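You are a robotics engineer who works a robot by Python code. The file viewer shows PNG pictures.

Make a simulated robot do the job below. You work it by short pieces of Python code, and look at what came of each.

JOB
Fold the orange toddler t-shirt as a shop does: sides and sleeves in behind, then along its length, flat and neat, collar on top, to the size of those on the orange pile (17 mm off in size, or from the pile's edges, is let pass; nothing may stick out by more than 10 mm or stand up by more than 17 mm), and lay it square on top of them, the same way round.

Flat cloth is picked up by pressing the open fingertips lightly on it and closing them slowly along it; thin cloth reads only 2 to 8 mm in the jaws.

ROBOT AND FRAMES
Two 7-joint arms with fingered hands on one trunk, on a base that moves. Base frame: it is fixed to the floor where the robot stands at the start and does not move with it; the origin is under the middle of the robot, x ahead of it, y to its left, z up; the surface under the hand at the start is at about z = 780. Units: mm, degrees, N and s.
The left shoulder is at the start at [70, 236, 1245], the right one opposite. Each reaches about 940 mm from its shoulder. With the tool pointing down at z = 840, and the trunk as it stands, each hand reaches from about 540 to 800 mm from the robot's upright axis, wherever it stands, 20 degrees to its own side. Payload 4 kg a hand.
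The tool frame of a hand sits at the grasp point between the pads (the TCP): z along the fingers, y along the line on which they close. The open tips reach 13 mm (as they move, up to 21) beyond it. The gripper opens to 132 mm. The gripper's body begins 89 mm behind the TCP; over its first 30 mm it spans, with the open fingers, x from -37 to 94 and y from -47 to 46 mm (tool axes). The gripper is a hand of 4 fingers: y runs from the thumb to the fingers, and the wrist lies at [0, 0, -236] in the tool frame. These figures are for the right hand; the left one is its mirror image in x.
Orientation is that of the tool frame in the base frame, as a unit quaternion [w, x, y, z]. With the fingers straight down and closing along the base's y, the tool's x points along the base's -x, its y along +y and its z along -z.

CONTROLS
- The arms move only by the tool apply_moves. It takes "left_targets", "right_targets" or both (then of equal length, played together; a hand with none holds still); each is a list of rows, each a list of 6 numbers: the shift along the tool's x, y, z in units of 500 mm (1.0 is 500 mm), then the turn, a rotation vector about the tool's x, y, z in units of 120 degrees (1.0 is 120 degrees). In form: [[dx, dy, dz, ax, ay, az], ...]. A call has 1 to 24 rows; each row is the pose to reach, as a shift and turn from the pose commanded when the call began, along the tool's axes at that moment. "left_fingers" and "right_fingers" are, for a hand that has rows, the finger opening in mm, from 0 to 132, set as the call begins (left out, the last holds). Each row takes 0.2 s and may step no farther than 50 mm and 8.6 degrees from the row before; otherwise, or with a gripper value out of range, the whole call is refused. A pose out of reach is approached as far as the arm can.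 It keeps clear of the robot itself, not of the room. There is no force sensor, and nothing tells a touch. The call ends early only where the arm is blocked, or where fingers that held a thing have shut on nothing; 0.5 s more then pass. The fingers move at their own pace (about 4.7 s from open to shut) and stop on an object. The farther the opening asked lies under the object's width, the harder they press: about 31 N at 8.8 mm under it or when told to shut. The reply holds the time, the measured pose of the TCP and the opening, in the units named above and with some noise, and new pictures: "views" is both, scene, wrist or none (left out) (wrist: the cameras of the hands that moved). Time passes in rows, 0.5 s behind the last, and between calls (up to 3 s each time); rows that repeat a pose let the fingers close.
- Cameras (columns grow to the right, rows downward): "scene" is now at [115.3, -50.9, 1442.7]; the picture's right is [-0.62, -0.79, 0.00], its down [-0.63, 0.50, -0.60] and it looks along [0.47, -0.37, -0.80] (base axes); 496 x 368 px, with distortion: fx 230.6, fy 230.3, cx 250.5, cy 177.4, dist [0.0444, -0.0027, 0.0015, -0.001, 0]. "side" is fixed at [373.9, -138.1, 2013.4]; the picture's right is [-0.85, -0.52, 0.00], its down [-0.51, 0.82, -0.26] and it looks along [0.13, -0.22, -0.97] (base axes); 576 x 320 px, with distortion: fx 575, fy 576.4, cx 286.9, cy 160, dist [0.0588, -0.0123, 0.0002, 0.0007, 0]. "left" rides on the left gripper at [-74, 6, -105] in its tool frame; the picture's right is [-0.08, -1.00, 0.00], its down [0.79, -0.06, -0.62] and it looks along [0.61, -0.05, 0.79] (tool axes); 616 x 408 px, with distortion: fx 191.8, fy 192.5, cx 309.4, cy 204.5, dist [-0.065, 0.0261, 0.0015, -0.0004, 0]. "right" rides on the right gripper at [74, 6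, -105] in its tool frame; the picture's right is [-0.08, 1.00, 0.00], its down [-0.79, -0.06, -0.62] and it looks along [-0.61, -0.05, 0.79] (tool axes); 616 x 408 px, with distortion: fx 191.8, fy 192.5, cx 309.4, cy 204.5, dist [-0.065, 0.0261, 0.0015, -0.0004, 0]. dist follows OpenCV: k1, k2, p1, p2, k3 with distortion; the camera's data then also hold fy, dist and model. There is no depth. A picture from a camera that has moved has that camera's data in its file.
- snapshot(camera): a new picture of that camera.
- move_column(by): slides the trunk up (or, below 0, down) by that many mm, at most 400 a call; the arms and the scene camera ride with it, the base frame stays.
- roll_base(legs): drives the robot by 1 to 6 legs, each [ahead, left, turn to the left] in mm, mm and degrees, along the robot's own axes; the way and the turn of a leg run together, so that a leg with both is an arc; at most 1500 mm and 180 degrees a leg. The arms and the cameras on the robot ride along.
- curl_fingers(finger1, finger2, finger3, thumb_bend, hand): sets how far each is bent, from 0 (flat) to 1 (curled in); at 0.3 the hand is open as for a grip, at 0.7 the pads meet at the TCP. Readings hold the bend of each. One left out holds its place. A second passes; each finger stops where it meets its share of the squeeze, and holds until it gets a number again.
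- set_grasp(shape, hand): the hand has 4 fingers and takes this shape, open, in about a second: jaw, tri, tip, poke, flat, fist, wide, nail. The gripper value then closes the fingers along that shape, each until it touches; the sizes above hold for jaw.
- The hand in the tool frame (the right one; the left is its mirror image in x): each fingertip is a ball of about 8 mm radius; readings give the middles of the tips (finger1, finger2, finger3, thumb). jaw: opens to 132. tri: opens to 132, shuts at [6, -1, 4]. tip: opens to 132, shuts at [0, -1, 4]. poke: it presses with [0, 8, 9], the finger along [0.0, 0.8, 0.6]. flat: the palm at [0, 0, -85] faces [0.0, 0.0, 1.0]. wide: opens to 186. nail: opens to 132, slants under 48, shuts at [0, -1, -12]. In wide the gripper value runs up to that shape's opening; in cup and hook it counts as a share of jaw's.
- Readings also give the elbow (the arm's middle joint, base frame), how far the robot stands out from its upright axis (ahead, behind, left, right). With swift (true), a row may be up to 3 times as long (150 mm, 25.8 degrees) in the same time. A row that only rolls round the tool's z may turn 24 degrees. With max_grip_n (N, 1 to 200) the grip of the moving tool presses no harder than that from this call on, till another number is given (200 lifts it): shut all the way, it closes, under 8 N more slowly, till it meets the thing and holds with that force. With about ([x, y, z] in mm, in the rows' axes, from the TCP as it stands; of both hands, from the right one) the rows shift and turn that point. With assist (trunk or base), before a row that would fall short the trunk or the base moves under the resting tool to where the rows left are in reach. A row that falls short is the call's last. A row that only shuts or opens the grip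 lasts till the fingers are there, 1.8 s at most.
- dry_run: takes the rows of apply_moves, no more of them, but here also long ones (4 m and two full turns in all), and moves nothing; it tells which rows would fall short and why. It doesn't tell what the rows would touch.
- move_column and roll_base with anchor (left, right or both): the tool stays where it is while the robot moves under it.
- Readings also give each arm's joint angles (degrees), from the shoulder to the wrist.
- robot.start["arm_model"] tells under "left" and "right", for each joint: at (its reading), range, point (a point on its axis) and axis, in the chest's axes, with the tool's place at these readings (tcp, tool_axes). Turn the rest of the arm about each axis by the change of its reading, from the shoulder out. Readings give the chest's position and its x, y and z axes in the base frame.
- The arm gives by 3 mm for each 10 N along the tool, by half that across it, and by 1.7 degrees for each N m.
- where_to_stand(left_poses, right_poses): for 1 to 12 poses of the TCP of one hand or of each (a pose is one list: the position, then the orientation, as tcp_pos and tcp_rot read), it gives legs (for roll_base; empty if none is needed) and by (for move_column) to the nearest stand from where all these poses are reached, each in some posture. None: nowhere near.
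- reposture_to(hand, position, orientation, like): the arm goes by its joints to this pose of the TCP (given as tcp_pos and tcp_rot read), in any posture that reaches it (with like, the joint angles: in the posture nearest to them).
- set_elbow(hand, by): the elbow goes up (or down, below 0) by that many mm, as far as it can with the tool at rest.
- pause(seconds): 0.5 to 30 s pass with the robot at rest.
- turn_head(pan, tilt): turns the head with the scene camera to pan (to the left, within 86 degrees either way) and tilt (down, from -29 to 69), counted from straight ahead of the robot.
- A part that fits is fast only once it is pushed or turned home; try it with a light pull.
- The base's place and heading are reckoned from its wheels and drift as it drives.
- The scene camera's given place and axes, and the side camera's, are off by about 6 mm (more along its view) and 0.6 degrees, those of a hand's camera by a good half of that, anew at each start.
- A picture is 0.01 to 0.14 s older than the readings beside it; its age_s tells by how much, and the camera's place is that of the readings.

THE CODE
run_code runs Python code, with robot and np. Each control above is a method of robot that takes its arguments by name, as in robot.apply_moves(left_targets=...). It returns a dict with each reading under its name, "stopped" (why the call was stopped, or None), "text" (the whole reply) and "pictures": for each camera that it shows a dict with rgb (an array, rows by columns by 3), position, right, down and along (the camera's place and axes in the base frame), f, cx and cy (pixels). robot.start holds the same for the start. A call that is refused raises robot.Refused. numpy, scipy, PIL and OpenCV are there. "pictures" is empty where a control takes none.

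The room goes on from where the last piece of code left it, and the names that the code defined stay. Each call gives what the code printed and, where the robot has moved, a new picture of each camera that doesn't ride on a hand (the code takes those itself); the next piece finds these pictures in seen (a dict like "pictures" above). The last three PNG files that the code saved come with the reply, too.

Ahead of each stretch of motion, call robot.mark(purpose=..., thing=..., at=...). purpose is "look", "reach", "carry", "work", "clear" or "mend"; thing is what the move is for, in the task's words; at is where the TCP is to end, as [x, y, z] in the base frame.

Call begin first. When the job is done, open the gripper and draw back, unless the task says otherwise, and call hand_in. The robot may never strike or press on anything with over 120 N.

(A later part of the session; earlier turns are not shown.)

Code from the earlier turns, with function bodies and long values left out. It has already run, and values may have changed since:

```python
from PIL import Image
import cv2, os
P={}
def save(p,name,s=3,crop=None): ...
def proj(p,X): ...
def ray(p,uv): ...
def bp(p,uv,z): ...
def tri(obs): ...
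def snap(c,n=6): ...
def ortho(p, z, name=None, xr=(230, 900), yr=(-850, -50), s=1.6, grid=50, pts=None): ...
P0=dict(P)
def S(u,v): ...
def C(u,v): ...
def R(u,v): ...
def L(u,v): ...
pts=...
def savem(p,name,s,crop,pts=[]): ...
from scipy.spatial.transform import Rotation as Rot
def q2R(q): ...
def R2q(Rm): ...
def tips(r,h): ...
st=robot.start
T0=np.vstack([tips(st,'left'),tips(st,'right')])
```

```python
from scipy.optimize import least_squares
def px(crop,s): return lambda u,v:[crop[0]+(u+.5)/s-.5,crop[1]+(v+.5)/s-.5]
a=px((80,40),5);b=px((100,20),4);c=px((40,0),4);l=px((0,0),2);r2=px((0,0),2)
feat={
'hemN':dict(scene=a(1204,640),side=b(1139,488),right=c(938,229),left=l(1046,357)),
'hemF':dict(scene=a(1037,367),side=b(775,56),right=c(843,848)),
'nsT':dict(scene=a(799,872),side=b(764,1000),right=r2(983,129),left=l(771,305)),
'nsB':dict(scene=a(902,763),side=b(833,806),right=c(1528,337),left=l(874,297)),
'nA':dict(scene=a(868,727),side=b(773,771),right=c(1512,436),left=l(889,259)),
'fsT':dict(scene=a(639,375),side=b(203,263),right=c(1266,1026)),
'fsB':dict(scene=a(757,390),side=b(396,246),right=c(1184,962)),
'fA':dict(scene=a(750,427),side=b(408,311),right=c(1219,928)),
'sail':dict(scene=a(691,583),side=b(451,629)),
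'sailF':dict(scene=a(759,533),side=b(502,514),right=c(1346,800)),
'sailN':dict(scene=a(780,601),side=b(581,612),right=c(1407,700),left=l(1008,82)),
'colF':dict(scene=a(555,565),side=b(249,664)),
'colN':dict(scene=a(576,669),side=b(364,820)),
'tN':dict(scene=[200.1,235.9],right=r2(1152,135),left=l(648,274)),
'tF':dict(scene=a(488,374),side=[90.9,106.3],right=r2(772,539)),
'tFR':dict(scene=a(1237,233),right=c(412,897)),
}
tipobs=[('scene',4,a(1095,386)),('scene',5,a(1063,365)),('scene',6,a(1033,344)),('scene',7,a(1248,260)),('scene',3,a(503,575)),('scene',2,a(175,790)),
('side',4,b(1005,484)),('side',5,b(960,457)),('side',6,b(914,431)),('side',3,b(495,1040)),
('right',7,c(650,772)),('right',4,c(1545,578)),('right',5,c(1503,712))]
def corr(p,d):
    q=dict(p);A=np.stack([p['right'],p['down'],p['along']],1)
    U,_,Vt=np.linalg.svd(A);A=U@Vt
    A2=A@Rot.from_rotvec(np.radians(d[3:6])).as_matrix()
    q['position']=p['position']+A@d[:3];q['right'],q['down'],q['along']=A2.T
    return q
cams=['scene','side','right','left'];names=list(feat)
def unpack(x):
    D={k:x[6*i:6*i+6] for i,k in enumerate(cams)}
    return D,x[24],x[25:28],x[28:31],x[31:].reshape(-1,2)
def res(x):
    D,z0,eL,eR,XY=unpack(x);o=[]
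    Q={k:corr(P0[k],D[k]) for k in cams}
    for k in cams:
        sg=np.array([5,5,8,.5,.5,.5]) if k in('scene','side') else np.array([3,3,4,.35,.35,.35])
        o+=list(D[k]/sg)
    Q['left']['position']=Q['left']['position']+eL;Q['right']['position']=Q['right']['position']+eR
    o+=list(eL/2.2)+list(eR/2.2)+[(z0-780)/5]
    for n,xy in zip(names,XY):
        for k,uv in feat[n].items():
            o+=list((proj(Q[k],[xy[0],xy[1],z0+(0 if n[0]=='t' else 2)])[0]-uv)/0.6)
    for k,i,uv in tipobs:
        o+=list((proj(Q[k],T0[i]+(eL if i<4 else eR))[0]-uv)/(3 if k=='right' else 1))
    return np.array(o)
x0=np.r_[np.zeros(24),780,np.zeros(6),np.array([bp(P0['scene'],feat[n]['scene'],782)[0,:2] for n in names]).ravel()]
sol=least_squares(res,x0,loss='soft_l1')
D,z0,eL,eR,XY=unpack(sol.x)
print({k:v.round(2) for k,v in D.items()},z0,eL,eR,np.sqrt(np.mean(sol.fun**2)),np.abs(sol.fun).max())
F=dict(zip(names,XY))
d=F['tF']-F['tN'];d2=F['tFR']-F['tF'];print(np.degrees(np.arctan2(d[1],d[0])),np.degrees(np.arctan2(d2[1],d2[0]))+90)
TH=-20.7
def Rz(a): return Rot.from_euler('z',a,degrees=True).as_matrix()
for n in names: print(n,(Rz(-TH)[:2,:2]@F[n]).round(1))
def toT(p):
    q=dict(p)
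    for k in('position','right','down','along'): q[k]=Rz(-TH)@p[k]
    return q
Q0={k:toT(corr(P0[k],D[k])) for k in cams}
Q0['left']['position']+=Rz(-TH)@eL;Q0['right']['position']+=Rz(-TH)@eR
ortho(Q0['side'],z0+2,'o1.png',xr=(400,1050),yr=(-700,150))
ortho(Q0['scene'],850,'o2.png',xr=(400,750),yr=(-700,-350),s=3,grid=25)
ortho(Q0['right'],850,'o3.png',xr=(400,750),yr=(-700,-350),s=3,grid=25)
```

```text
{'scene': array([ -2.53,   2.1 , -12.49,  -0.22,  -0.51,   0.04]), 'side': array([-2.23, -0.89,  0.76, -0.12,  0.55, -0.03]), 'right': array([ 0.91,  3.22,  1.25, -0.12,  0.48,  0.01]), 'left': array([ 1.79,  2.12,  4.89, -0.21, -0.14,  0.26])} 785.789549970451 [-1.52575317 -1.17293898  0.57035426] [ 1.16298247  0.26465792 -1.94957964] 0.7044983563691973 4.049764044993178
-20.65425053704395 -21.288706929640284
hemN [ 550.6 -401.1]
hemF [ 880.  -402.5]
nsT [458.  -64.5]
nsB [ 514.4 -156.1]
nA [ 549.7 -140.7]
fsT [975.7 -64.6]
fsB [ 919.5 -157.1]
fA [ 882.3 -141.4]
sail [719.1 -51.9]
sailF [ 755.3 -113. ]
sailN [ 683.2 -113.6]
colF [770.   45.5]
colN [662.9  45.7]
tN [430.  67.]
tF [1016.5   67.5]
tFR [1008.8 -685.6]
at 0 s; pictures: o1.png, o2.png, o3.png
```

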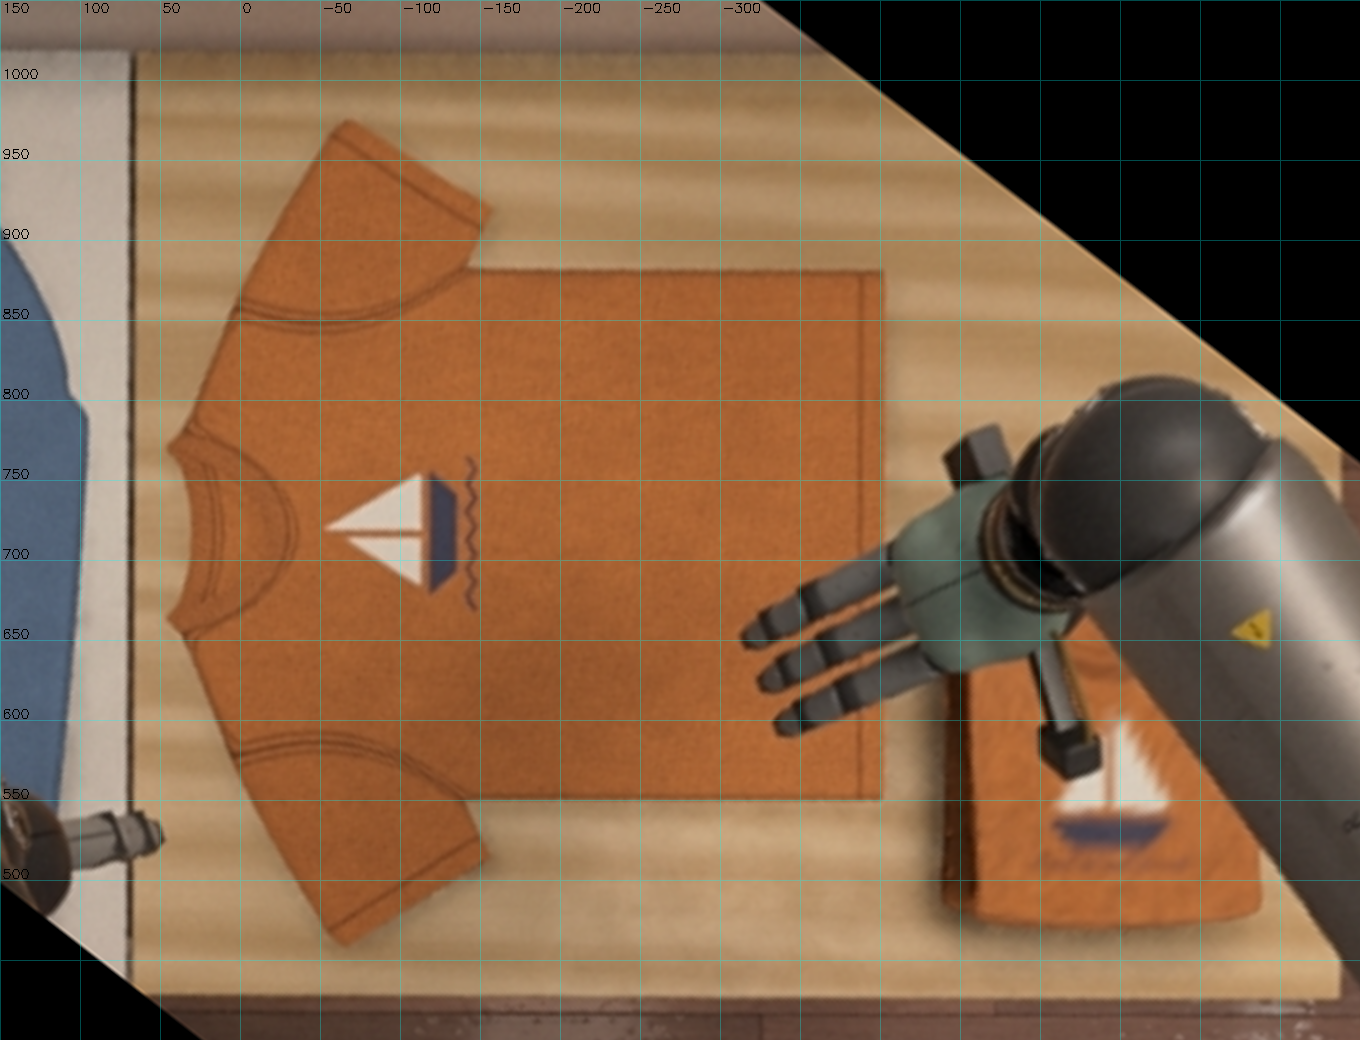

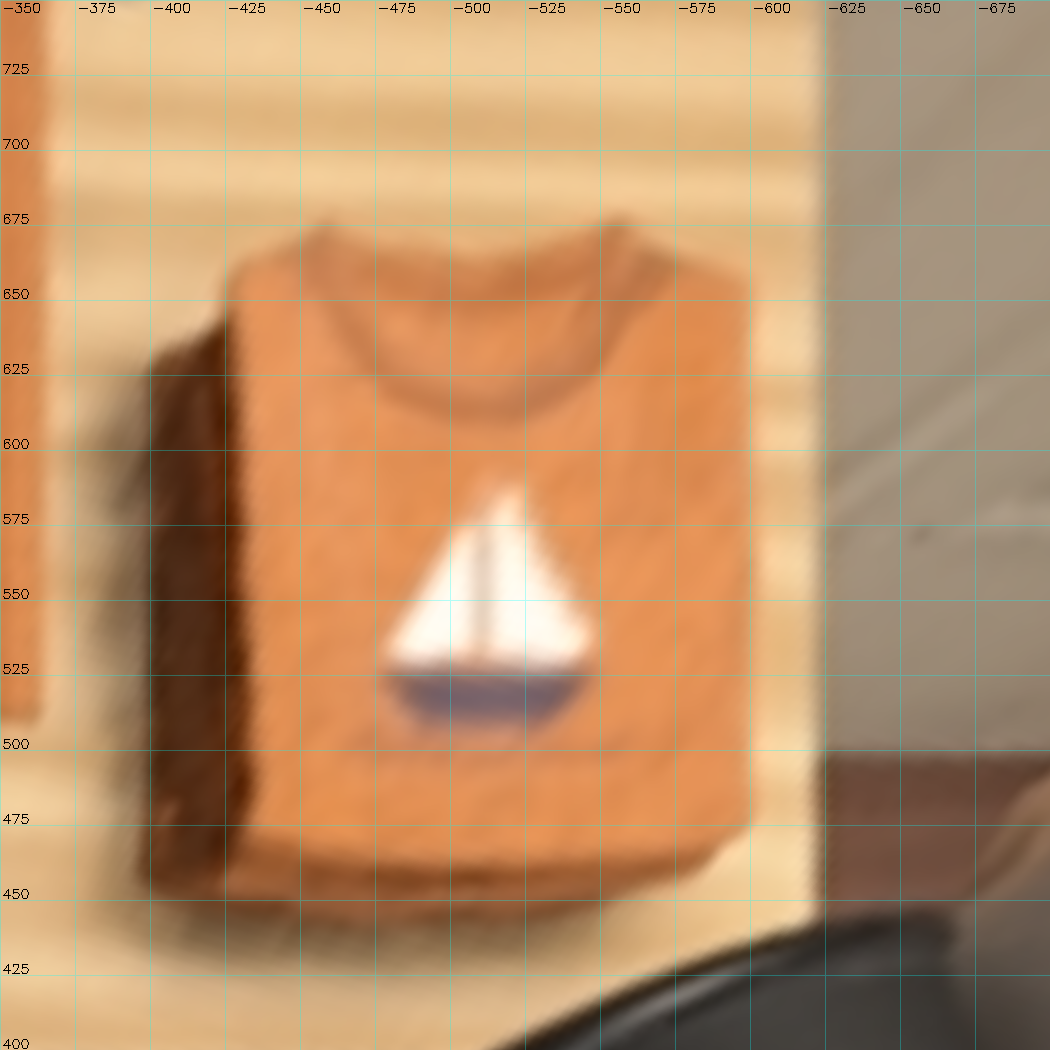

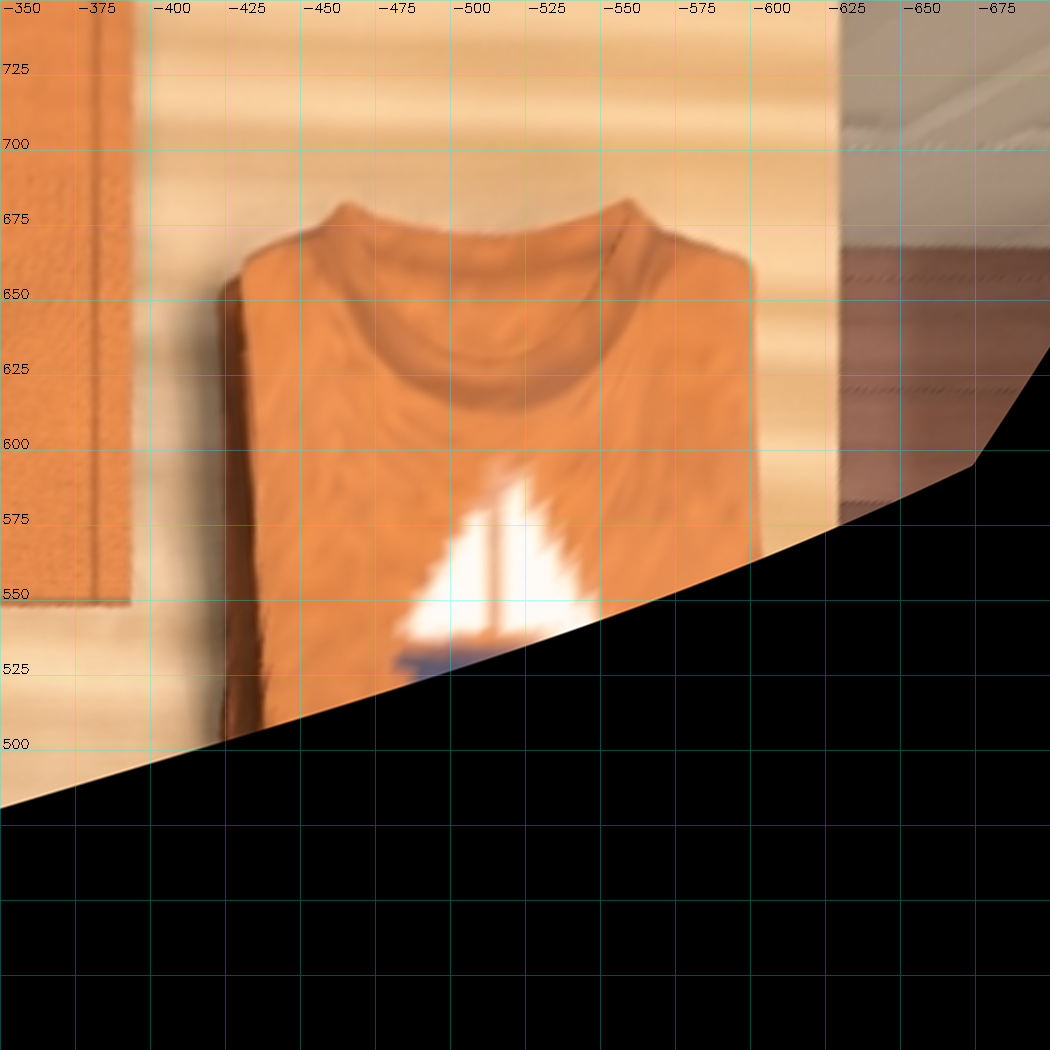

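```python
def o2w(xr,yr,s,z): return lambda u,v:np.array([xr[1]-v/s,yr[1]-u/s,z])
w=o2w((400,750),(-700,-350),3,850);w1=o2w((400,1050),(-700,150),1.6,z0+2)
def ob(k,X): return (Q0[k],proj(Q0[k],X)[0])
print('collarL',tri([ob('scene',w(327,222)),ob('right',w(346,202))]))
print('collarR',tri([ob('scene',w(622,215)),ob('right',w(629,199))]))
print('neck',tri([ob('scene',w(490,424)),ob('right',w(495,413))]))
print('shL',tri([ob('scene',w(230,270)),ob('right',w(244,262))]))
print('shR',tri([ob('scene',w(750,272)),ob('right',w(752,263))]))
print('hullL',tri([ob('scene',w(386,672)),ob('right',w(393,657)),ob('side',w1(1054,822))]))
print('sail',tri([ob('scene',w(514,482)),ob('right',w(518,465)),ob('side',w1(1121,714))]))
print('hullR',tri([ob('scene',w(592,675)),ob('side',w1(1170,820))]))
ims=[ortho(Q0[k],836,None,xr=(430,730),yr=(-650,-400),s=2.2,grid=25) for k in('side','scene','right')]
Image.fromarray(np.hstack(ims)).save('o1.png')
savem(P0['left'],'o2.png',6,(480,100,616,260))
AM=robot.start['arm_model']
def fk(h,q):
    m=AM[h];R_=np.eye(3);t=np.zeros(3);pts=[]
    for i in range(7):
        ax=np.array(m['axis'][i]);ax=ax/np.linalg.norm(ax);p=np.array(m['point'][i])
        pts.append(R_@p+t)
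        Ri=Rot.from_rotvec(ax*np.radians(q[i]-m['at'][i])).as_matrix()
        t=R_@(p-Ri@p)+t;R_=R_@Ri
    return R_@np.array(m['tcp'])+t,R_@np.array(m['tool_axes']).T,np.array(pts)
for h in AM:
    p,R_,pts=fk(h,AM[h]['at']);print(h,p,np.linalg.norm(pts[3]-pts[1]),np.linalg.norm(pts[5]-pts[3]),np.linalg.norm(p-pts[5]))
    p,R_,pts=fk(h,[0,0,0,0,0,0,0]);print(p.round(),R_.round(2),pts.round())
```

```text
collarL (array([ 690. , -470.8,  834.7]), [0.2, 0.2])
collarR (array([ 689. , -567.6,  838.6]), [0.2, 0.2])
neck (array([ 613.8, -518.5,  843.8]), [0.2, 0.2])
shL (array([ 666.4, -432.8,  842.2]), [0.8, 0.8])
shR (array([ 664.8, -605.8,  843.9]), [0.2, 0.2])
hullL (array([ 530.6, -484.7,  842.9]), [0.4, 0.7, 1.1])
sail (array([ 595.2, -526.5,  842.9]), [0.9, 1.1, 1.0])
hullR (array([ 531.6, -556.2,  840.2]), [0.0, 0.0])
left [ 477.3  -50.1 -172.3] 348.7589568742285 317.1758345145481 236.41271116418423
[  69.  236. -942.] [[-0.  1.  0.]
 [ 1. -0. -0.]
 [-0.  0. -1.]] [[  66.  165.    0.]
 [  66.  238.    0.]
 [  66.  238. -104.]
 [  99.  237. -347.]
 [  68.  237. -627.]
 [  68.  237. -706.]
 [  68.  237. -761.]]
right [ 440.6 -519.8 -185.6] 348.6918123501038 314.3387663015811 236.30376636862988
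[  69. -235. -941.] [[ 0.  1.  0.]
 [ 1. -0. -0.]
 [-0.  0. -1.]] [[  66. -160.    1.]
 [  66. -233.    1.]
 [  66. -233. -103.]
 [  99. -234. -346.]
 [  68. -234. -626.]
 [  68. -234. -705.]
 [  68. -235. -760.]]
at 0 s; pictures: o1.png, o2.png
```

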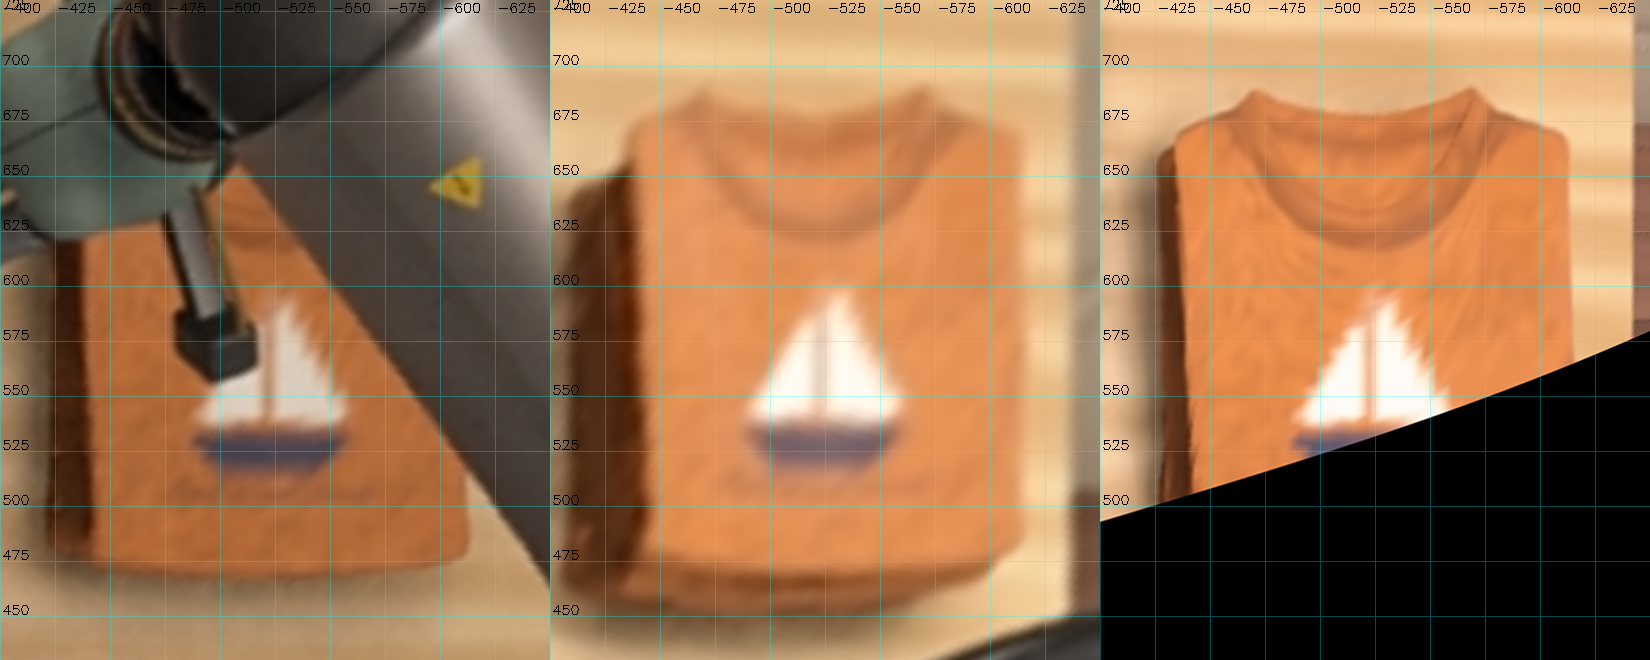

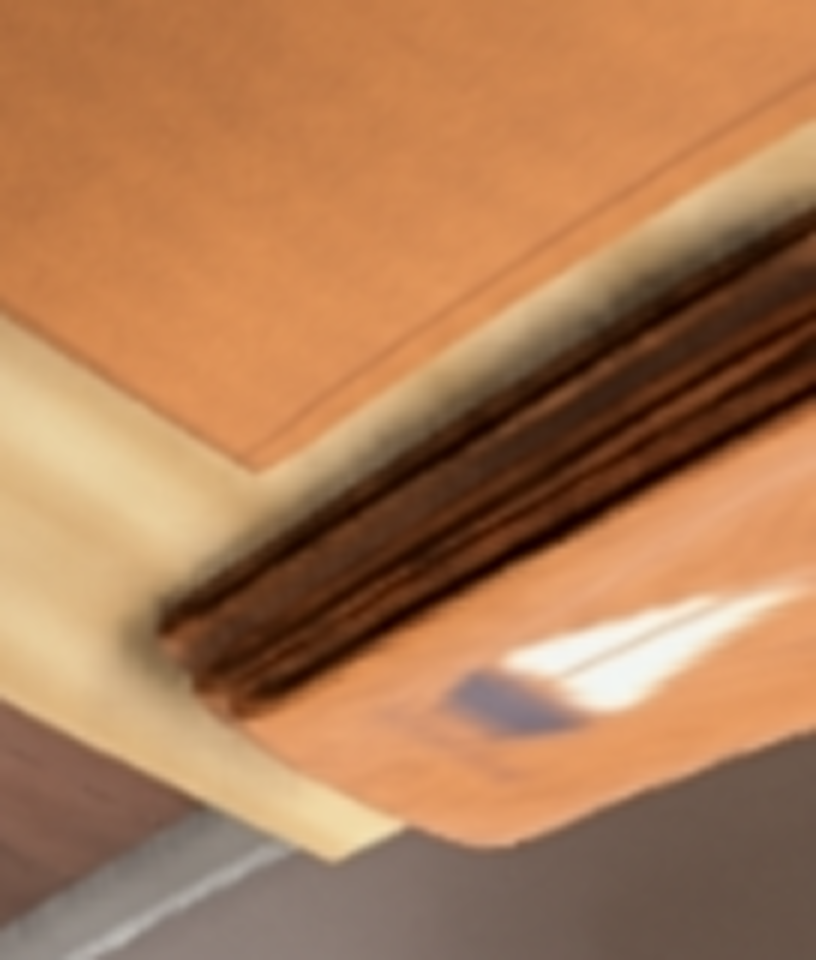

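```python
def fkj(h,q):
    m=AM[h];R_=np.eye(3);t=np.zeros(3);pts=[];axs=[]
    for i in range(7):
        ax=np.array(m['axis'][i]);ax=ax/np.linalg.norm(ax);p=np.array(m['point'][i])
        pts.append(R_@p+t);axs.append(R_@ax)
        Ri=cv2.Rodrigues(ax*np.radians(q[i]-m['at'][i]))[0]
        t=R_@(p-Ri@p)+t;R_=R_@Ri
    p=R_@np.array(m['tcp'])+t;axs=np.array(axs);pts=np.array(pts)
    J=np.vstack([np.cross(axs,p-pts).T,axs.T*300])*np.pi/180
    return p,R_@np.array(m['tool_axes']).T,J,pts
def ik(h,p,R_,q0,it=120,mg=4):
    rg=np.array(AM[h]['range']);lo=rg[:,0]+mg;hi=rg[:,1]-mg;q=np.clip(np.array(q0,float),lo,hi)
    for i in range(it):
        pp,RR,J,pts=fkj(h,q)
        e=np.r_[p-pp,Rot.from_matrix(R_@RR.T).as_rotvec()*300]
        if np.linalg.norm(e)<0.5:break
        free=np.ones(7,bool)
        for k in range(3):
            Jf=J*free;dq=Jf.T@np.linalg.solve(Jf@Jf.T+0.05*np.eye(6),e)
            bad=((q<=lo)&(dq<0))|((q>=hi)&(dq>0))
            if not bad.any():break
            free&=~bad
        dq*=min(1,12/max(np.abs(dq).max(),1e-9));q=np.clip(q+dq,lo,hi)
    return q,np.linalg.norm(e),pts
def ori(yaw,lean=0,roll=0):
    # table frame; yaw = heading of tool y (thumb->fingers); lean>0: fingers tip toward +y direction (wrist toward thumb side)
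    B=np.array([[0,1,0],[1,0,0],[0,0,-1.]])  # x=+v,y=+u,z=down
    return Rz(yaw)@B@Rot.from_euler('x',-lean,degrees=True).as_matrix()@Rot.from_euler('y',roll,degrees=True).as_matrix()
print(ori(0,40).round(2))
def chest(p,R_,stand):
    u,v,hd,z=stand;A=Rz(-hd)
    return A@(np.array(p,float)-[u,v,z]),A@R_
def test(h,seq,stand,q0=None,verbose=True):
    q=AM[h]['at'] if q0 is None else q0;out=[]
    prev=None
    for p,R_ in seq:
        pc,Rc=chest(p,R_,stand)
        q,e,pts=ik(h,pc,Rc,q);out.append(round(e))
        if verbose:print(h,np.round(p),q.round(),round(e,1),'elbow',pts[3].round())
    return out,q
def seq1(v,vs=None):
    return [((700,v,950),ori(0,0)),((806,v,795),ori(0,0)),((830,v,960),ori(0,15)),((880,v,1140),ori(0,30)),((700,v,970),ori(0,35)),((530,v,810),ori(0,40))]
for stand in [(60,-190,0,1245),(100,-190,0,1245),(100,-190,0,1150)]:
    print(stand)
    o,q=test('left',seq1(-5)+[((840,-70,795),ori(0)),((700,-70,930),ori(0,20)),((550,-70,810),ori(0,40))],stand)
    o,q=test('right',seq1(-375)+[((765,-375,795),ori(0)),((700,-375,860),ori(0,20)),((630,-375,810),ori(0,40))],stand)
```

```text
[[ 0.    0.77  0.64]
 [ 1.    0.    0.  ]
 [ 0.    0.64 -0.77]]
(60, -190, 0, 1245)
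left [700  -5 950] [ 126.    9. -143.   99.  -43.   19. -168.] 134.4 elbow [361. 272. 183.]
left [806  -5 795] [ 103.    2. -143.   71.  -43.   15. -168.] 200.1 elbow [406. 279.  67.]
left [830  -5 960] [ 119.    1. -143.   80.  -47.   13. -168.] 165.7 elbow [373. 277. 161.]
left [ 880   -5 1140] [ 134.    2. -143.   81.  -46.   11. -168.] 166.3 elbow [325. 282. 230.]
left [700  -5 970] [ 127.   12. -143.  114.  -48.  -21. -168.] 65.6 elbow [357. 292. 185.]
left [530  -5 810] [  98.   21. -143.  128.  -53.  -61. -168.] 13.5 elbow [398. 343.  21.]
left [840 -70 795] [ 100.   -3. -143.   61.  -39.   21. -168.] 195.4 elbow [411. 243.  54.]
left [700 -70 930] [ 123.    3. -143.  102.  -42.   -0. -168.] 68.2 elbow [370. 238. 171.]
left [550 -70 810] [ 100.    8. -143.  122.  -51.  -53. -162.] 0.0 elbow [411. 270.  38.]
right [ 700 -375  950] [-62. 143.  51.  96. -56.  17. 149.] 81.8 elbow [ 333. -422.  122.]
right [ 806 -375  795] [-62. 143.  37.  98. -37.   8. 149.] 205.2 elbow [ 332. -430.  112.]
right [ 830 -375  960] [-62. 143.  48.  90. -43.   8. 144.] 119.0 elbow [ 333. -423.  120.]
right [ 880 -375 1140] [-62. 143.  67.  81. -55.   1. 135.] 91.2 elbow [ 332. -419.  130.]
right [ 700 -375  970] [-62. 143.  50. 111. -47. -20. 158.] 15.1 elbow [ 333. -423.  121.]
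right [ 530 -375  810] [-62. 143.  14. 135.  -5. -48. 146.] 71.5 elbow [ 330. -434.  109.]
right [ 765 -375  795] [-62. 143.  29.  95. -26.  15. 147.] 181.5 elbow [ 332. -427.  115.]
right [ 700 -375  860] [-62. 143.  36. 107. -34.  -6. 153.] 77.5 elbow [ 332. -427.  115.]
right [ 630 -375  810] [-62. 143.  22. 123. -14. -35. 149.] 82.4 elbow [ 331. -432.  110.]
(100, -190, 0, 1245)
left [700  -5 950] [ 128.   10. -143.  105.  -43.   18. -168.] 116.8 elbow [353. 279. 193.]
left [806  -5 795] [ 104.    1. -143.   76.  -45.   15. -168.] 180.1 elbow [405. 276.  75.]
left [830  -5 960] [ 122.    2. -143.   87.  -47.   12. -168.] 148.6 elbow [365. 287. 172.]
left [ 880   -5 1140] [ 137.    2. -143.   87.  -47.   12. -168.] 147.9 elbow [311. 287. 243.]
left [700  -5 970] [ 129.   15. -143.  121.  -48.  -23. -168.] 49.7 elbow [348. 307. 193.]
left [530  -5 810] [  95.   24. -143.  133.  -54.  -67. -168.] 1.5 elbow [392. 361.   4.]
left [840 -70 795] [ 105.    4. -143.   79.  -34.   10. -168.] 173.9 elbow [410. 201.  48.]
left [700 -70 930] [ 125.    5. -143.  108.  -41.   -2. -168.] 50.4 elbow [364. 248. 182.]
left [550 -70 810] [  98.    3. -143.  126.  -63.  -57. -146.] 0.1 elbow [414. 238.  26.]
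right [ 700 -375  950] [-62. 143.  52. 100. -59.  17. 152.] 60.6 elbow [ 333. -422.  123.]
right [ 806 -375  795] [-62. 143.  36. 101. -38.   6. 151.] 182.5 elbow [ 332. -430.  112.]
right [ 830 -375  960] [-62. 143.  49.  93. -46.   7. 146.] 94.4 elbow [ 333. -423.  121.]
right [ 880 -375 1140] [-62. 143.  70.  84. -60.   0. 138.] 67.0 elbow [ 331. -418.  131.]
right [ 700 -375  970] [-62. 143.  51. 118. -52. -23. 164.] 3.1 elbow [ 333. -422.  122.]
right [ 530 -375  810] [-62. 143.  24. 140. -30. -49. 168.] 81.2 elbow [ 331. -431.  111.]
right [ 765 -375  795] [-62. 143.  32. 101. -32.  10. 151.] 157.3 elbow [ 332. -428.  114.]
right [ 700 -375  860] [-62. 143.  36. 112. -36.  -9. 156.] 60.5 elbow [ 332. -427.  115.]
right [ 630 -375  810] [-62. 143.  20. 127. -13. -40. 150.] 75.4 elbow [ 330. -433.  110.]
(100, -190, 0, 1150)
left [700  -5 950] [ 139.   11. -143.  106.  -42.   28. -168.] 118.4 elbow [309. 286. 246.]
left [806  -5 795] [ 115.    3. -143.   82.  -45.   21. -168.] 172.0 elbow [383. 289. 136.]
left [830  -5 960] [ 132.    3. -143.   88.  -46.   20. -168.] 150.1 elbow [329. 293. 222.]
left [ 880   -5 1140] [ 145.    3. -143.   85.  -46.   20. -168.] 160.0 elbow [273. 289. 276.]
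left [700  -5 970] [ 143.   15. -143.  124.  -46.  -10. -168.] 51.6 elbow [289. 310. 259.]
left [530  -5 810] [ 113.   17. -143.  140.  -60.  -52. -153.] 25.3 elbow [387. 320. 109.]
left [840 -70 795] [ 112.   -3. -143.   70.  -42.   28. -168.] 163.1 elbow [393. 247. 122.]
left [700 -70 930] [ 139.    6. -143.  111.  -39.   10. -168.] 48.6 elbow [314. 254. 245.]
left [550 -70 810] [ 120.   -4. -143.  138.  -57.  -44. -137.] 0.1 elbow [377. 197. 154.]
right [ 700 -375  950] [-62. 143.  69.  94. -80.  21. 146.] 50.4 elbow [ 331. -418.  131.]
right [ 806 -375  795] [-62. 143.  42.  94. -43.  16. 148.] 137.4 elbow [ 333. -425.  118.]
right [ 830 -375  960] [-62. 143.  62.  88. -61.  10. 142.] 78.4 elbow [ 332. -420.  127.]
right [ 880 -375 1140] [-62. 143.  84.  79. -72.  -1. 132.] 78.6 elbow [ 329. -417.  138.]
right [ 700 -375  970] [-62. 138.  70. 117. -70. -16. 164.] 0.0 elbow [ 316. -443.  123.]
right [ 530 -375  810] [-62. 143.  30. 140. -35. -50. 168.] 41.6 elbow [ 332. -429.  113.]
right [ 765 -375  795] [-62. 143.  43.  97. -45.  15. 150.] 113.8 elbow [ 333. -425.  118.]
right [ 700 -375  860] [-62. 143.  52. 109. -54.  -4. 159.] 20.4 elbow [ 333. -422.  122.]
right [ 630 -375  810] [-62. 143.  37. 131. -40. -42. 168.] 20.4 elbow [ 332. -427.  116.]
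at 0 s; pictures: none, as the robot has not moved
```

```python
def seq1(v):
    return [((700,v,950),ori(180,0)),((806,v,795),ori(180,0)),((830,v,960),ori(180,-15)),((880,v,1140),ori(180,-30)),((700,v,970),ori(180,-35)),((530,v,810),ori(180,-40))]
for stand in [(60,-190,0,1245),(100,-190,0,1180)]:
    print(stand)
    o,q=test('left',seq1(-5)+[((840,-70,795),ori(180)),((700,-70,930),ori(180,-20)),((550,-70,810),ori(180,-40))],stand)
    o,q=test('right',seq1(-375)+[((765,-375,795),ori(180)),((700,-375,860),ori(180,-20)),((630,-375,810),ori(180,-40))],stand)
def W(p): return Rz(TH)@np.array(p,float)
def pose(p,R_): return [float(x) for x in W(p)]+R2q(Rz(TH)@R_)
Ls=[pose(*x) for x in seq1(-5)[1:]+[((840,-70,795),ori(180))]];Rs=[pose(*x) for x in seq1(-375)[1:]+[((765,-375,795),ori(180))]]
r=robot.where_to_stand(left_poses=Ls,right_poses=Rs);print(r['text'])
```

```text
(60, -190, 0, 1245)
left [700  -5 950] [ 106.   19. -120.   69.  -72.   23.  -41.] 0.3 elbow [394. 326.  79.]
left [806  -5 795] [  86.    0. -143.   29.  -48.   41.  -41.] 33.2 elbow [404. 197. -74.]
left [830  -5 960] [ 104.    7. -132.   45.  -56.   27.  -44.] 0.0 elbow [409. 260.  62.]
left [ 880   -5 1140] [ 117.    8. -129.   45.  -58.   25.  -45.] 0.2 elbow [384. 265. 141.]
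left [700  -5 970] [ 115.   34. -126.  109.  -52.  -21.  -20.] 0.0 elbow [348. 412. 110.]
left [530  -5 810] [  95.   34. -139.  128.  -40.  -63.  -12.] 0.1 elbow [368. 413.   1.]
left [840 -70 795] [  86.   -5. -143.   26.  -45.   43.  -34.] 70.0 elbow [398. 165. -77.]
left [700 -70 930] [ 108.   21. -121.   92.  -58.   -3.  -20.] 0.0 elbow [389. 337.  87.]
left [550 -70 810] [  92.   19. -132.  121.  -58.  -57.    9.] 0.1 elbow [403. 328.  -6.]
right [ 700 -375  950] [-62. 143.  51.  96. -56.  17. -31.] 81.9 elbow [ 333. -422.  122.]
right [ 806 -375  795] [-62. 143.  37.  98. -37.   8. -31.] 205.3 elbow [ 332. -430.  112.]
right [ 830 -375  960] [-62. 143.  48.  90. -43.   8. -36.] 119.1 elbow [ 333. -423.  120.]
right [ 880 -375 1140] [-62. 143.  67.  81. -55.   1. -45.] 91.3 elbow [ 332. -419.  130.]
right [ 700 -375  970] [-62. 143.  50. 111. -47. -20. -22.] 15.1 elbow [ 333. -423.  121.]
right [ 530 -375  810] [-62. 143.  14. 135.  -5. -48. -34.] 71.3 elbow [ 330. -434.  109.]
right [ 765 -375  795] [-62. 143.  29.  95. -26.  15. -33.] 181.6 elbow [ 332. -427.  115.]
right [ 700 -375  860] [-62. 143.  36. 107. -34.  -6. -27.] 77.5 elbow [ 332. -427.  115.]
right [ 630 -375  810] [-62. 143.  22. 123. -14. -35. -30.] 82.3 elbow [ 331. -432.  110.]
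(100, -190, 0, 1180)
left [700  -5 950] [ 114.   25. -117.   81.  -77.   24.  -36.] 0.0 elbow [371. 357. 121.]
left [806  -5 795] [  91.    1. -135.   29.  -65.   39.  -53.] 0.2 elbow [414. 220. -15.]
left [830  -5 960] [ 108.   17. -115.   59.  -71.   15.  -47.] 0.1 elbow [393. 313.  96.]
left [ 880   -5 1140] [ 121.   14. -114.   51.  -72.   16.  -51.] 0.1 elbow [366. 295. 168.]
left [700  -5 970] [ 115.   41. -111.  118.  -68.  -19.  -16.] 0.0 elbow [326. 444. 109.]
left [530  -5 810] [  94.   32. -126.  140.  -80.  -61.   23.] 4.2 elbow [375. 399.   4.]
left [840 -70 795] [  92.   -6. -143.   30.  -54.   46.  -38.] 28.2 elbow [404. 163. -38.]
left [700 -70 930] [ 115.   25. -117.  102.  -65.   -1.  -14.] 0.1 elbow [368. 360. 126.]
left [550 -70 810] [ 101.   11. -130.  134.  -78.  -52.   37.] 0.0 elbow [409. 284.  48.]
right [ 700 -375  950] [-62. 143.  62.  96. -71.  20. -31.] 49.6 elbow [ 332. -420.  127.]
right [ 806 -375  795] [-62. 143.  39.  95. -39.  14. -31.] 149.1 elbow [ 333. -426.  116.]
right [ 830 -375  960] [-62. 143.  58.  89. -56.   9. -37.] 81.5 elbow [ 333. -420.  125.]
right [ 880 -375 1140] [-62. 143.  79.  81. -68.  -0. -46.] 73.3 elbow [ 330. -417.  136.]
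right [ 700 -375  970] [-62. 139.  64. 118. -65. -18. -16.] 0.0 elbow [ 321. -438.  122.]
right [ 530 -375  810] [-62. 143.  24. 140. -24. -52. -20.] 40.8 elbow [ 331. -432.  111.]
right [ 765 -375  795] [-62. 143.  39.  98. -41.  14. -30.] 125.7 elbow [ 333. -426.  117.]
right [ 700 -375  860] [-62. 143.  47. 110. -48.  -6. -22.] 30.8 elbow [ 333. -423.  120.]
right [ 630 -375  810] [-62. 143.  30. 130. -28. -43. -20.] 34.5 elbow [ 332. -429.  113.]
legs: [[225.0, -450.0, 0.0], [0.0, 0.0, -15.0]]
by: 200.0
at 0 s; pictures: scene, side
```

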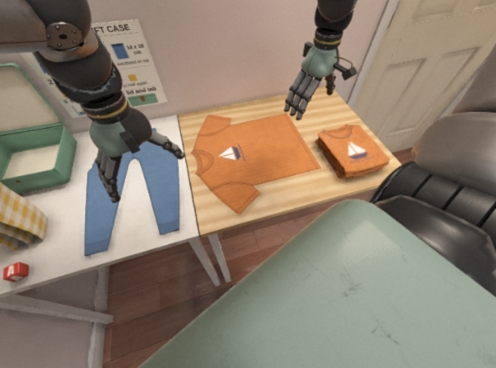

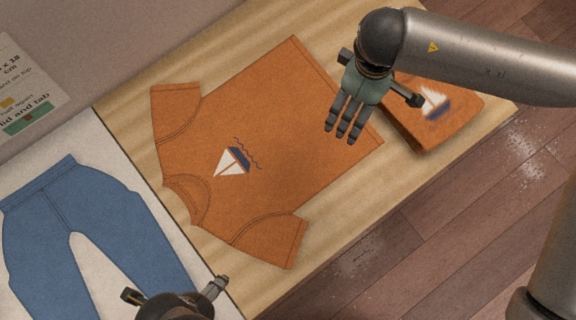

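```python
def ikm(h,p,R_,q0,it=60):
    # IK that also keeps joints off their limits
    rg=np.array(AM[h]['range']);mid=rg.mean(1);half=(rg[:,1]-rg[:,0])/2
    q,e,pts=ik(h,p,R_,q0,mg=1)
    if e>2: return q,e,-e,pts
    for i in range(it):
        pp,RR,J,pts=fkj(h,q)
        n=np.linalg.svd(J)[2][-1]
        m1=q-rg[:,0];m2=rg[:,1]-q
        g=1/m1**3-1/m2**3;s=g@n/np.abs(g).sum()
        if abs(s)<0.02:break
        q2,e2,pts=ik(h,p,R_,q+n*np.clip(s*6,-3,3),mg=1)
        if e2>2:break
        q=q2
    return q,e,min((q-rg[:,0]).min(),(rg[:,1]-q).min()),pts
def test(h,seq,stand,q0,verbose=True):
    q=q0;out=[]
    for p,R_ in seq:
        q,e,m,pts=ikm(h,*chest(p,R_,stand),q);out.append(round(m))
        if verbose:print(h,np.round(p),q.round(),round(m,1),'elbow',pts[3].round())
    return out,q
def seqA(v,yaw):
    s=-1 if yaw else 1
    return [((806,v,795),ori(yaw,0)),((830,v,960),ori(yaw,15*s)),((880,v,1140),ori(yaw,30*s)),((700,v,970),ori(yaw,35*s)),((530,v,810),ori(yaw,35*s)),((840,-70,795),ori(yaw))]
for stand in [(110,-170,0,1245),(140,-170,0,1245),(120,-170,0,1170)]:
    print(stand)
    test('left',seqA(-5,180),stand,[85,30,-100,60,-60,20,-50])
    test('left',seqA(-5,0),stand,[40,10,-20,50,0,-80,0])
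```

```text
(110, -170, 0, 1245)
left [806  -5 795] [  83.   -3. -137.   22.  -61.   38.  -51.] 10.2 elbow [406. 195. -65.]
left [830  -5 960] [ 106.   16. -121.   64.  -62.   14.  -39.] 22.0 elbow [399. 309.  77.]
left [ 880   -5 1140] [ 121.   16. -121.   65.  -62.   13.  -38.] 21.9 elbow [367. 310. 162.]
left [700  -5 970] [ 112.   35. -120.  118.  -60.  -26.  -12.] 23.6 elbow [348. 417.  99.]
left [530  -5 810] [  87.   31. -128.  132.  -67.  -62.   10.] 11.8 elbow [376. 393. -36.]
left [840 -70 795] [  82.  -11. -146.   17.  -53.   47.  -39.] -30.6 elbow [406. 176. -46.]
left [806  -5 795] [ 46.  -5.  -5.  49.   3. -95.   5.] 18.1 elbow [ 338.  206. -215.]
left [830  -5 960] [  46.   -4.   -8.   74.    3. -106.    5.] 8.7 elbow [ 339.  212. -215.]
left [ 880   -5 1140] [  61.   -4.   -8.   75.    3. -107.    5.] 8.4 elbow [ 385.  212. -138.]
left [700  -5 970] [  18.    6.  -16.  121.    4. -103.   13.] 11.8 elbow [ 204.  265. -319.]
left [530  -5 810] [  1.  46. -48. 134.   5. -80.  57.] 10.0 elbow [  94.  470. -259.]
left [840 -70 795] [ 67. -11.  -5.  10.   0. -77.  12.] 8.2 elbow [ 392.  170. -105.]
(140, -170, 0, 1245)
left [806  -5 795] [  87.    8. -123.   45.  -63.   21.  -47.] 20.7 elbow [413. 260. -33.]
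left [830  -5 960] [ 108.   20. -121.   75.  -62.   10.  -33.] 22.3 elbow [390. 333.  89.]
left [ 880   -5 1140] [ 124.   20. -121.   75.  -62.   11.  -33.] 21.9 elbow [353. 333. 175.]
left [700  -5 970] [ 115.   35. -122.  124.  -62.  -28.   -6.] 19.9 elbow [344. 417. 110.]
left [530  -5 810] [  91.   18. -137.  136.  -75.  -63.   34.] 8.3 elbow [404. 323. -18.]
left [840 -70 795] [  84.  -10. -146.   24.  -52.   44.  -37.] -5.9 elbow [395. 150. -76.]
left [806  -5 795] [  39.   -4.   -6.   61.    3. -100.    5.] 14.6 elbow [ 310.  208. -247.]
left [830  -5 960] [  42.   -3.   -8.   83.    3. -110.    6.] 4.8 elbow [ 321.  215. -237.]
left [ 880   -5 1140] [  58.   -3.   -8.   83.    3. -111.    6.] 3.8 elbow [ 376.  215. -158.]
left [700  -5 970] [  15.    7.  -17.  126.    3. -105.   15.] 9.9 elbow [ 184.  273. -326.]
left [530  -5 810] [ 14.  54. -63. 137.  -9. -81.  83.] 6.6 elbow [ 134.  503. -217.]
left [840 -70 795] [ 51.  -8.  -6.  39. -17. -91.  27.] 14.9 elbow [ 354.  186. -190.]
(120, -170, 0, 1170)
left [806  -5 795] [  95.    6. -128.   44.  -66.   30.  -47.] 17.8 elbow [414. 248.  12.]
left [830  -5 960] [ 115.   16. -124.   68.  -64.   21.  -36.] 20.1 elbow [381. 309. 131.]
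left [ 880   -5 1140] [ 129.   13. -125.   61.  -64.   23.  -40.] 19.5 elbow [346. 292. 201.]
left [700  -5 970] [ 126.   35. -122.  122.  -62.  -15.   -7.] 22.1 elbow [319. 414. 164.]
left [530  -5 810] [  98.   25. -125.  143.  -83.  -51.   33.] 1.0 elbow [391. 362.  29.]
left [840 -70 795] [  89.  -12. -146.   20.  -61.   51.  -44.] -12.6 elbow [409. 172.  -3.]
left [806  -5 795] [  46.   -5.   -6.   61.    3. -108.    4.] 7.4 elbow [ 337.  207. -217.]
left [830  -5 960] [  52.   -4.   -6.   78.    0. -114.    7.] -6.5 elbow [ 358.  208. -189.]
left [ 880   -5 1140] [  70.   -5.   -6.   73.   -0. -113.    7.] 2.3 elbow [402. 207. -90.]
left [700  -5 970] [  25.    2.  -13.  124.    0. -114.   13.] -5.5 elbow [ 244.  245. -300.]
left [530  -5 810] [-14. -22.  12. 143. -81. -95.  56.] -2.1 elbow [  19.  114. -322.]
left [840 -70 795] [ 64.  -7.  -1.  29. -41. -93.  48.] 15.8 elbow [ 389.  194. -124.]
at 0 s; pictures: none, as the robot has not moved
```

```python
print('right wall base',bp(Q0['left'],[l(915,560),l(1030,478)],0).round())
print('left wall base',bp(Q0['left'],[l(368,280),l(372,152)],0).round())
print('legs',bp(Q0['scene'],[[217,286],[227,282]],0).round())
print('door',bp(Q0['right'],[r2(0,140),r2(195,197)],0).round())
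save(P0['scene'],'a.png',3)
```

```text
right wall base [[ -555. -2260.     0.]
 [  167. -2140.     0.]]
left wall base [[-169.  699.    0.]
 [ 199.  713.    0.]]
legs [[457. 105.   0.]
 [460.  45.   0.]]
door [[ 1030. -1738.     0.]
 [ 1022. -1398.     0.]]
at 0 s; pictures: a.png
```

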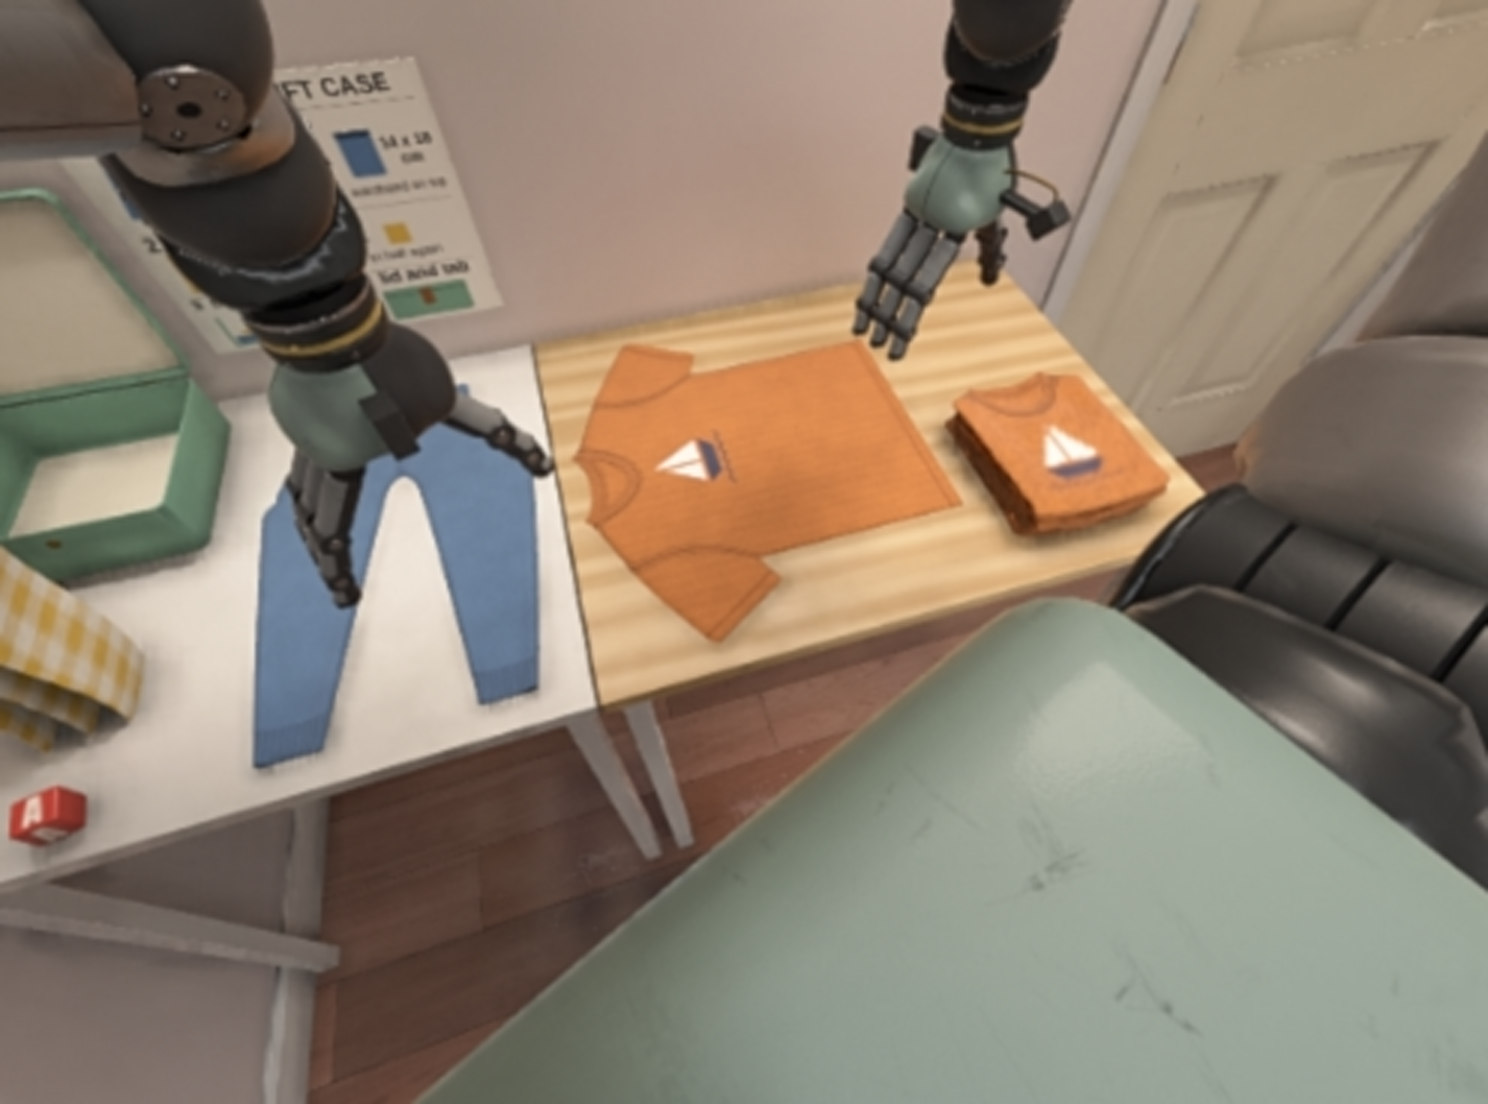

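```python
robot.mark(purpose="reach",thing="orange t-shirt",at=[float(x) for x in W((806,-375,800))])
dW=W((130,-185,0))-[1.6,1.0,0]
leg=Rz(10.35)@dW/0.9946
r=robot.roll_base(legs=[[float(leg[0]),float(leg[1]),-20.7]]);print(r['text'])
r=robot.turn_head(pan=-5,tilt=56);print(r['text'])
```

```text
t: 2.2
left_tcp_pos: [487.4, -437.6, 1068.9]
left_tcp_rot: [0.002, 0.175, 0.985, 0.005]
left_grip_width: 131.8
left_shape: jaw
left_bend: [0.3, 0.3, 0.3, 0.3]
left_fingertips: [[-22.9, 73.9, 5.4], [-0.7, 74.0, 4.5], [24.0, 73.7, 4.7], [-0.1, -75.9, 4.1]]
left_joint angles: [124.8, 0.9, -109.4, 92.2, -70.1, 33.8, -88.4]
left_elbow: [465.9, -143.9, 1435.0]
right_tcp_pos: [289.6, -864.9, 1052.4]
right_tcp_rot: [-0.001, 0.177, 0.984, 0.003]
right_grip_width: 131.9
right_shape: jaw
right_bend: [0.3, 0.3, 0.3, 0.3]
right_fingertips: [[23.4, 74.8, 4.5], [0.1, 74.4, 5.0], [-22.8, 73.6, 5.7], [-0.1, -74.3, 3.4]]
right_joint angles: [-17.1, 122.8, 8.4, 100.0, -72.6, 28.7, 22.0]
right_elbow: [16.9, -762.9, 1419.1]
trunk travel left (down, up): [-724.0, 216.0]
robot x, y, heading: [55.1, -215.6, -20.3]
stands out: [580.0, 290.0, 300.0, 610.0]
chest position: [56.2, -221.6, 1245.0]
chest axes: [[0.9374, -0.3483, -0.0035], [0.3483, 0.9374, 0.0036], [0.0021, -0.0046, 1.0]]
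head pan, tilt: [-38.3, 53.2]
t: 3.6
left_tcp_pos: [487.3, -435.9, 1069.2]
left_tcp_rot: [0.002, 0.174, 0.985, 0.003]
left_grip_width: 131.8
left_shape: jaw
left_bend: [0.3, 0.3, 0.3, 0.3]
left_fingertips: [[-22.9, 73.9, 5.4], [-0.7, 74.0, 4.5], [24.0, 73.7, 4.7], [-0.1, -75.9, 4.1]]
left_joint angles: [124.8, 0.9, -109.4, 92.2, -70.1, 33.7, -88.3]
left_elbow: [465.9, -143.9, 1435.0]
right_tcp_pos: [290.1, -862.9, 1053.3]
right_tcp_rot: [-0.001, 0.176, 0.984, 0.002]
right_grip_width: 131.9
right_shape: jaw
right_bend: [0.3, 0.3, 0.3, 0.3]
right_fingertips: [[23.4, 74.8, 4.5], [0.1, 74.4, 5.0], [-22.8, 73.6, 5.7], [-0.1, -74.3, 3.4]]
right_joint angles: [-17.0, 122.7, 8.3, 100.2, -72.6, 28.6, 22.0]
right_elbow: [16.1, -762.9, 1418.9]
trunk travel left (down, up): [-724.0, 216.0]
robot x, y, heading: [55.1, -215.5, -20.3]
stands out: [580.0, 290.0, 300.0, 610.0]
chest position: [56.2, -219.7, 1245.0]
chest axes: [[0.9375, -0.3479, -0.0032], [0.3479, 0.9375, 0.0021], [0.0023, -0.0031, 1.0]]
head pan, tilt: [-5.0, 56.0]
at 4 s; pictures: scene, side
```

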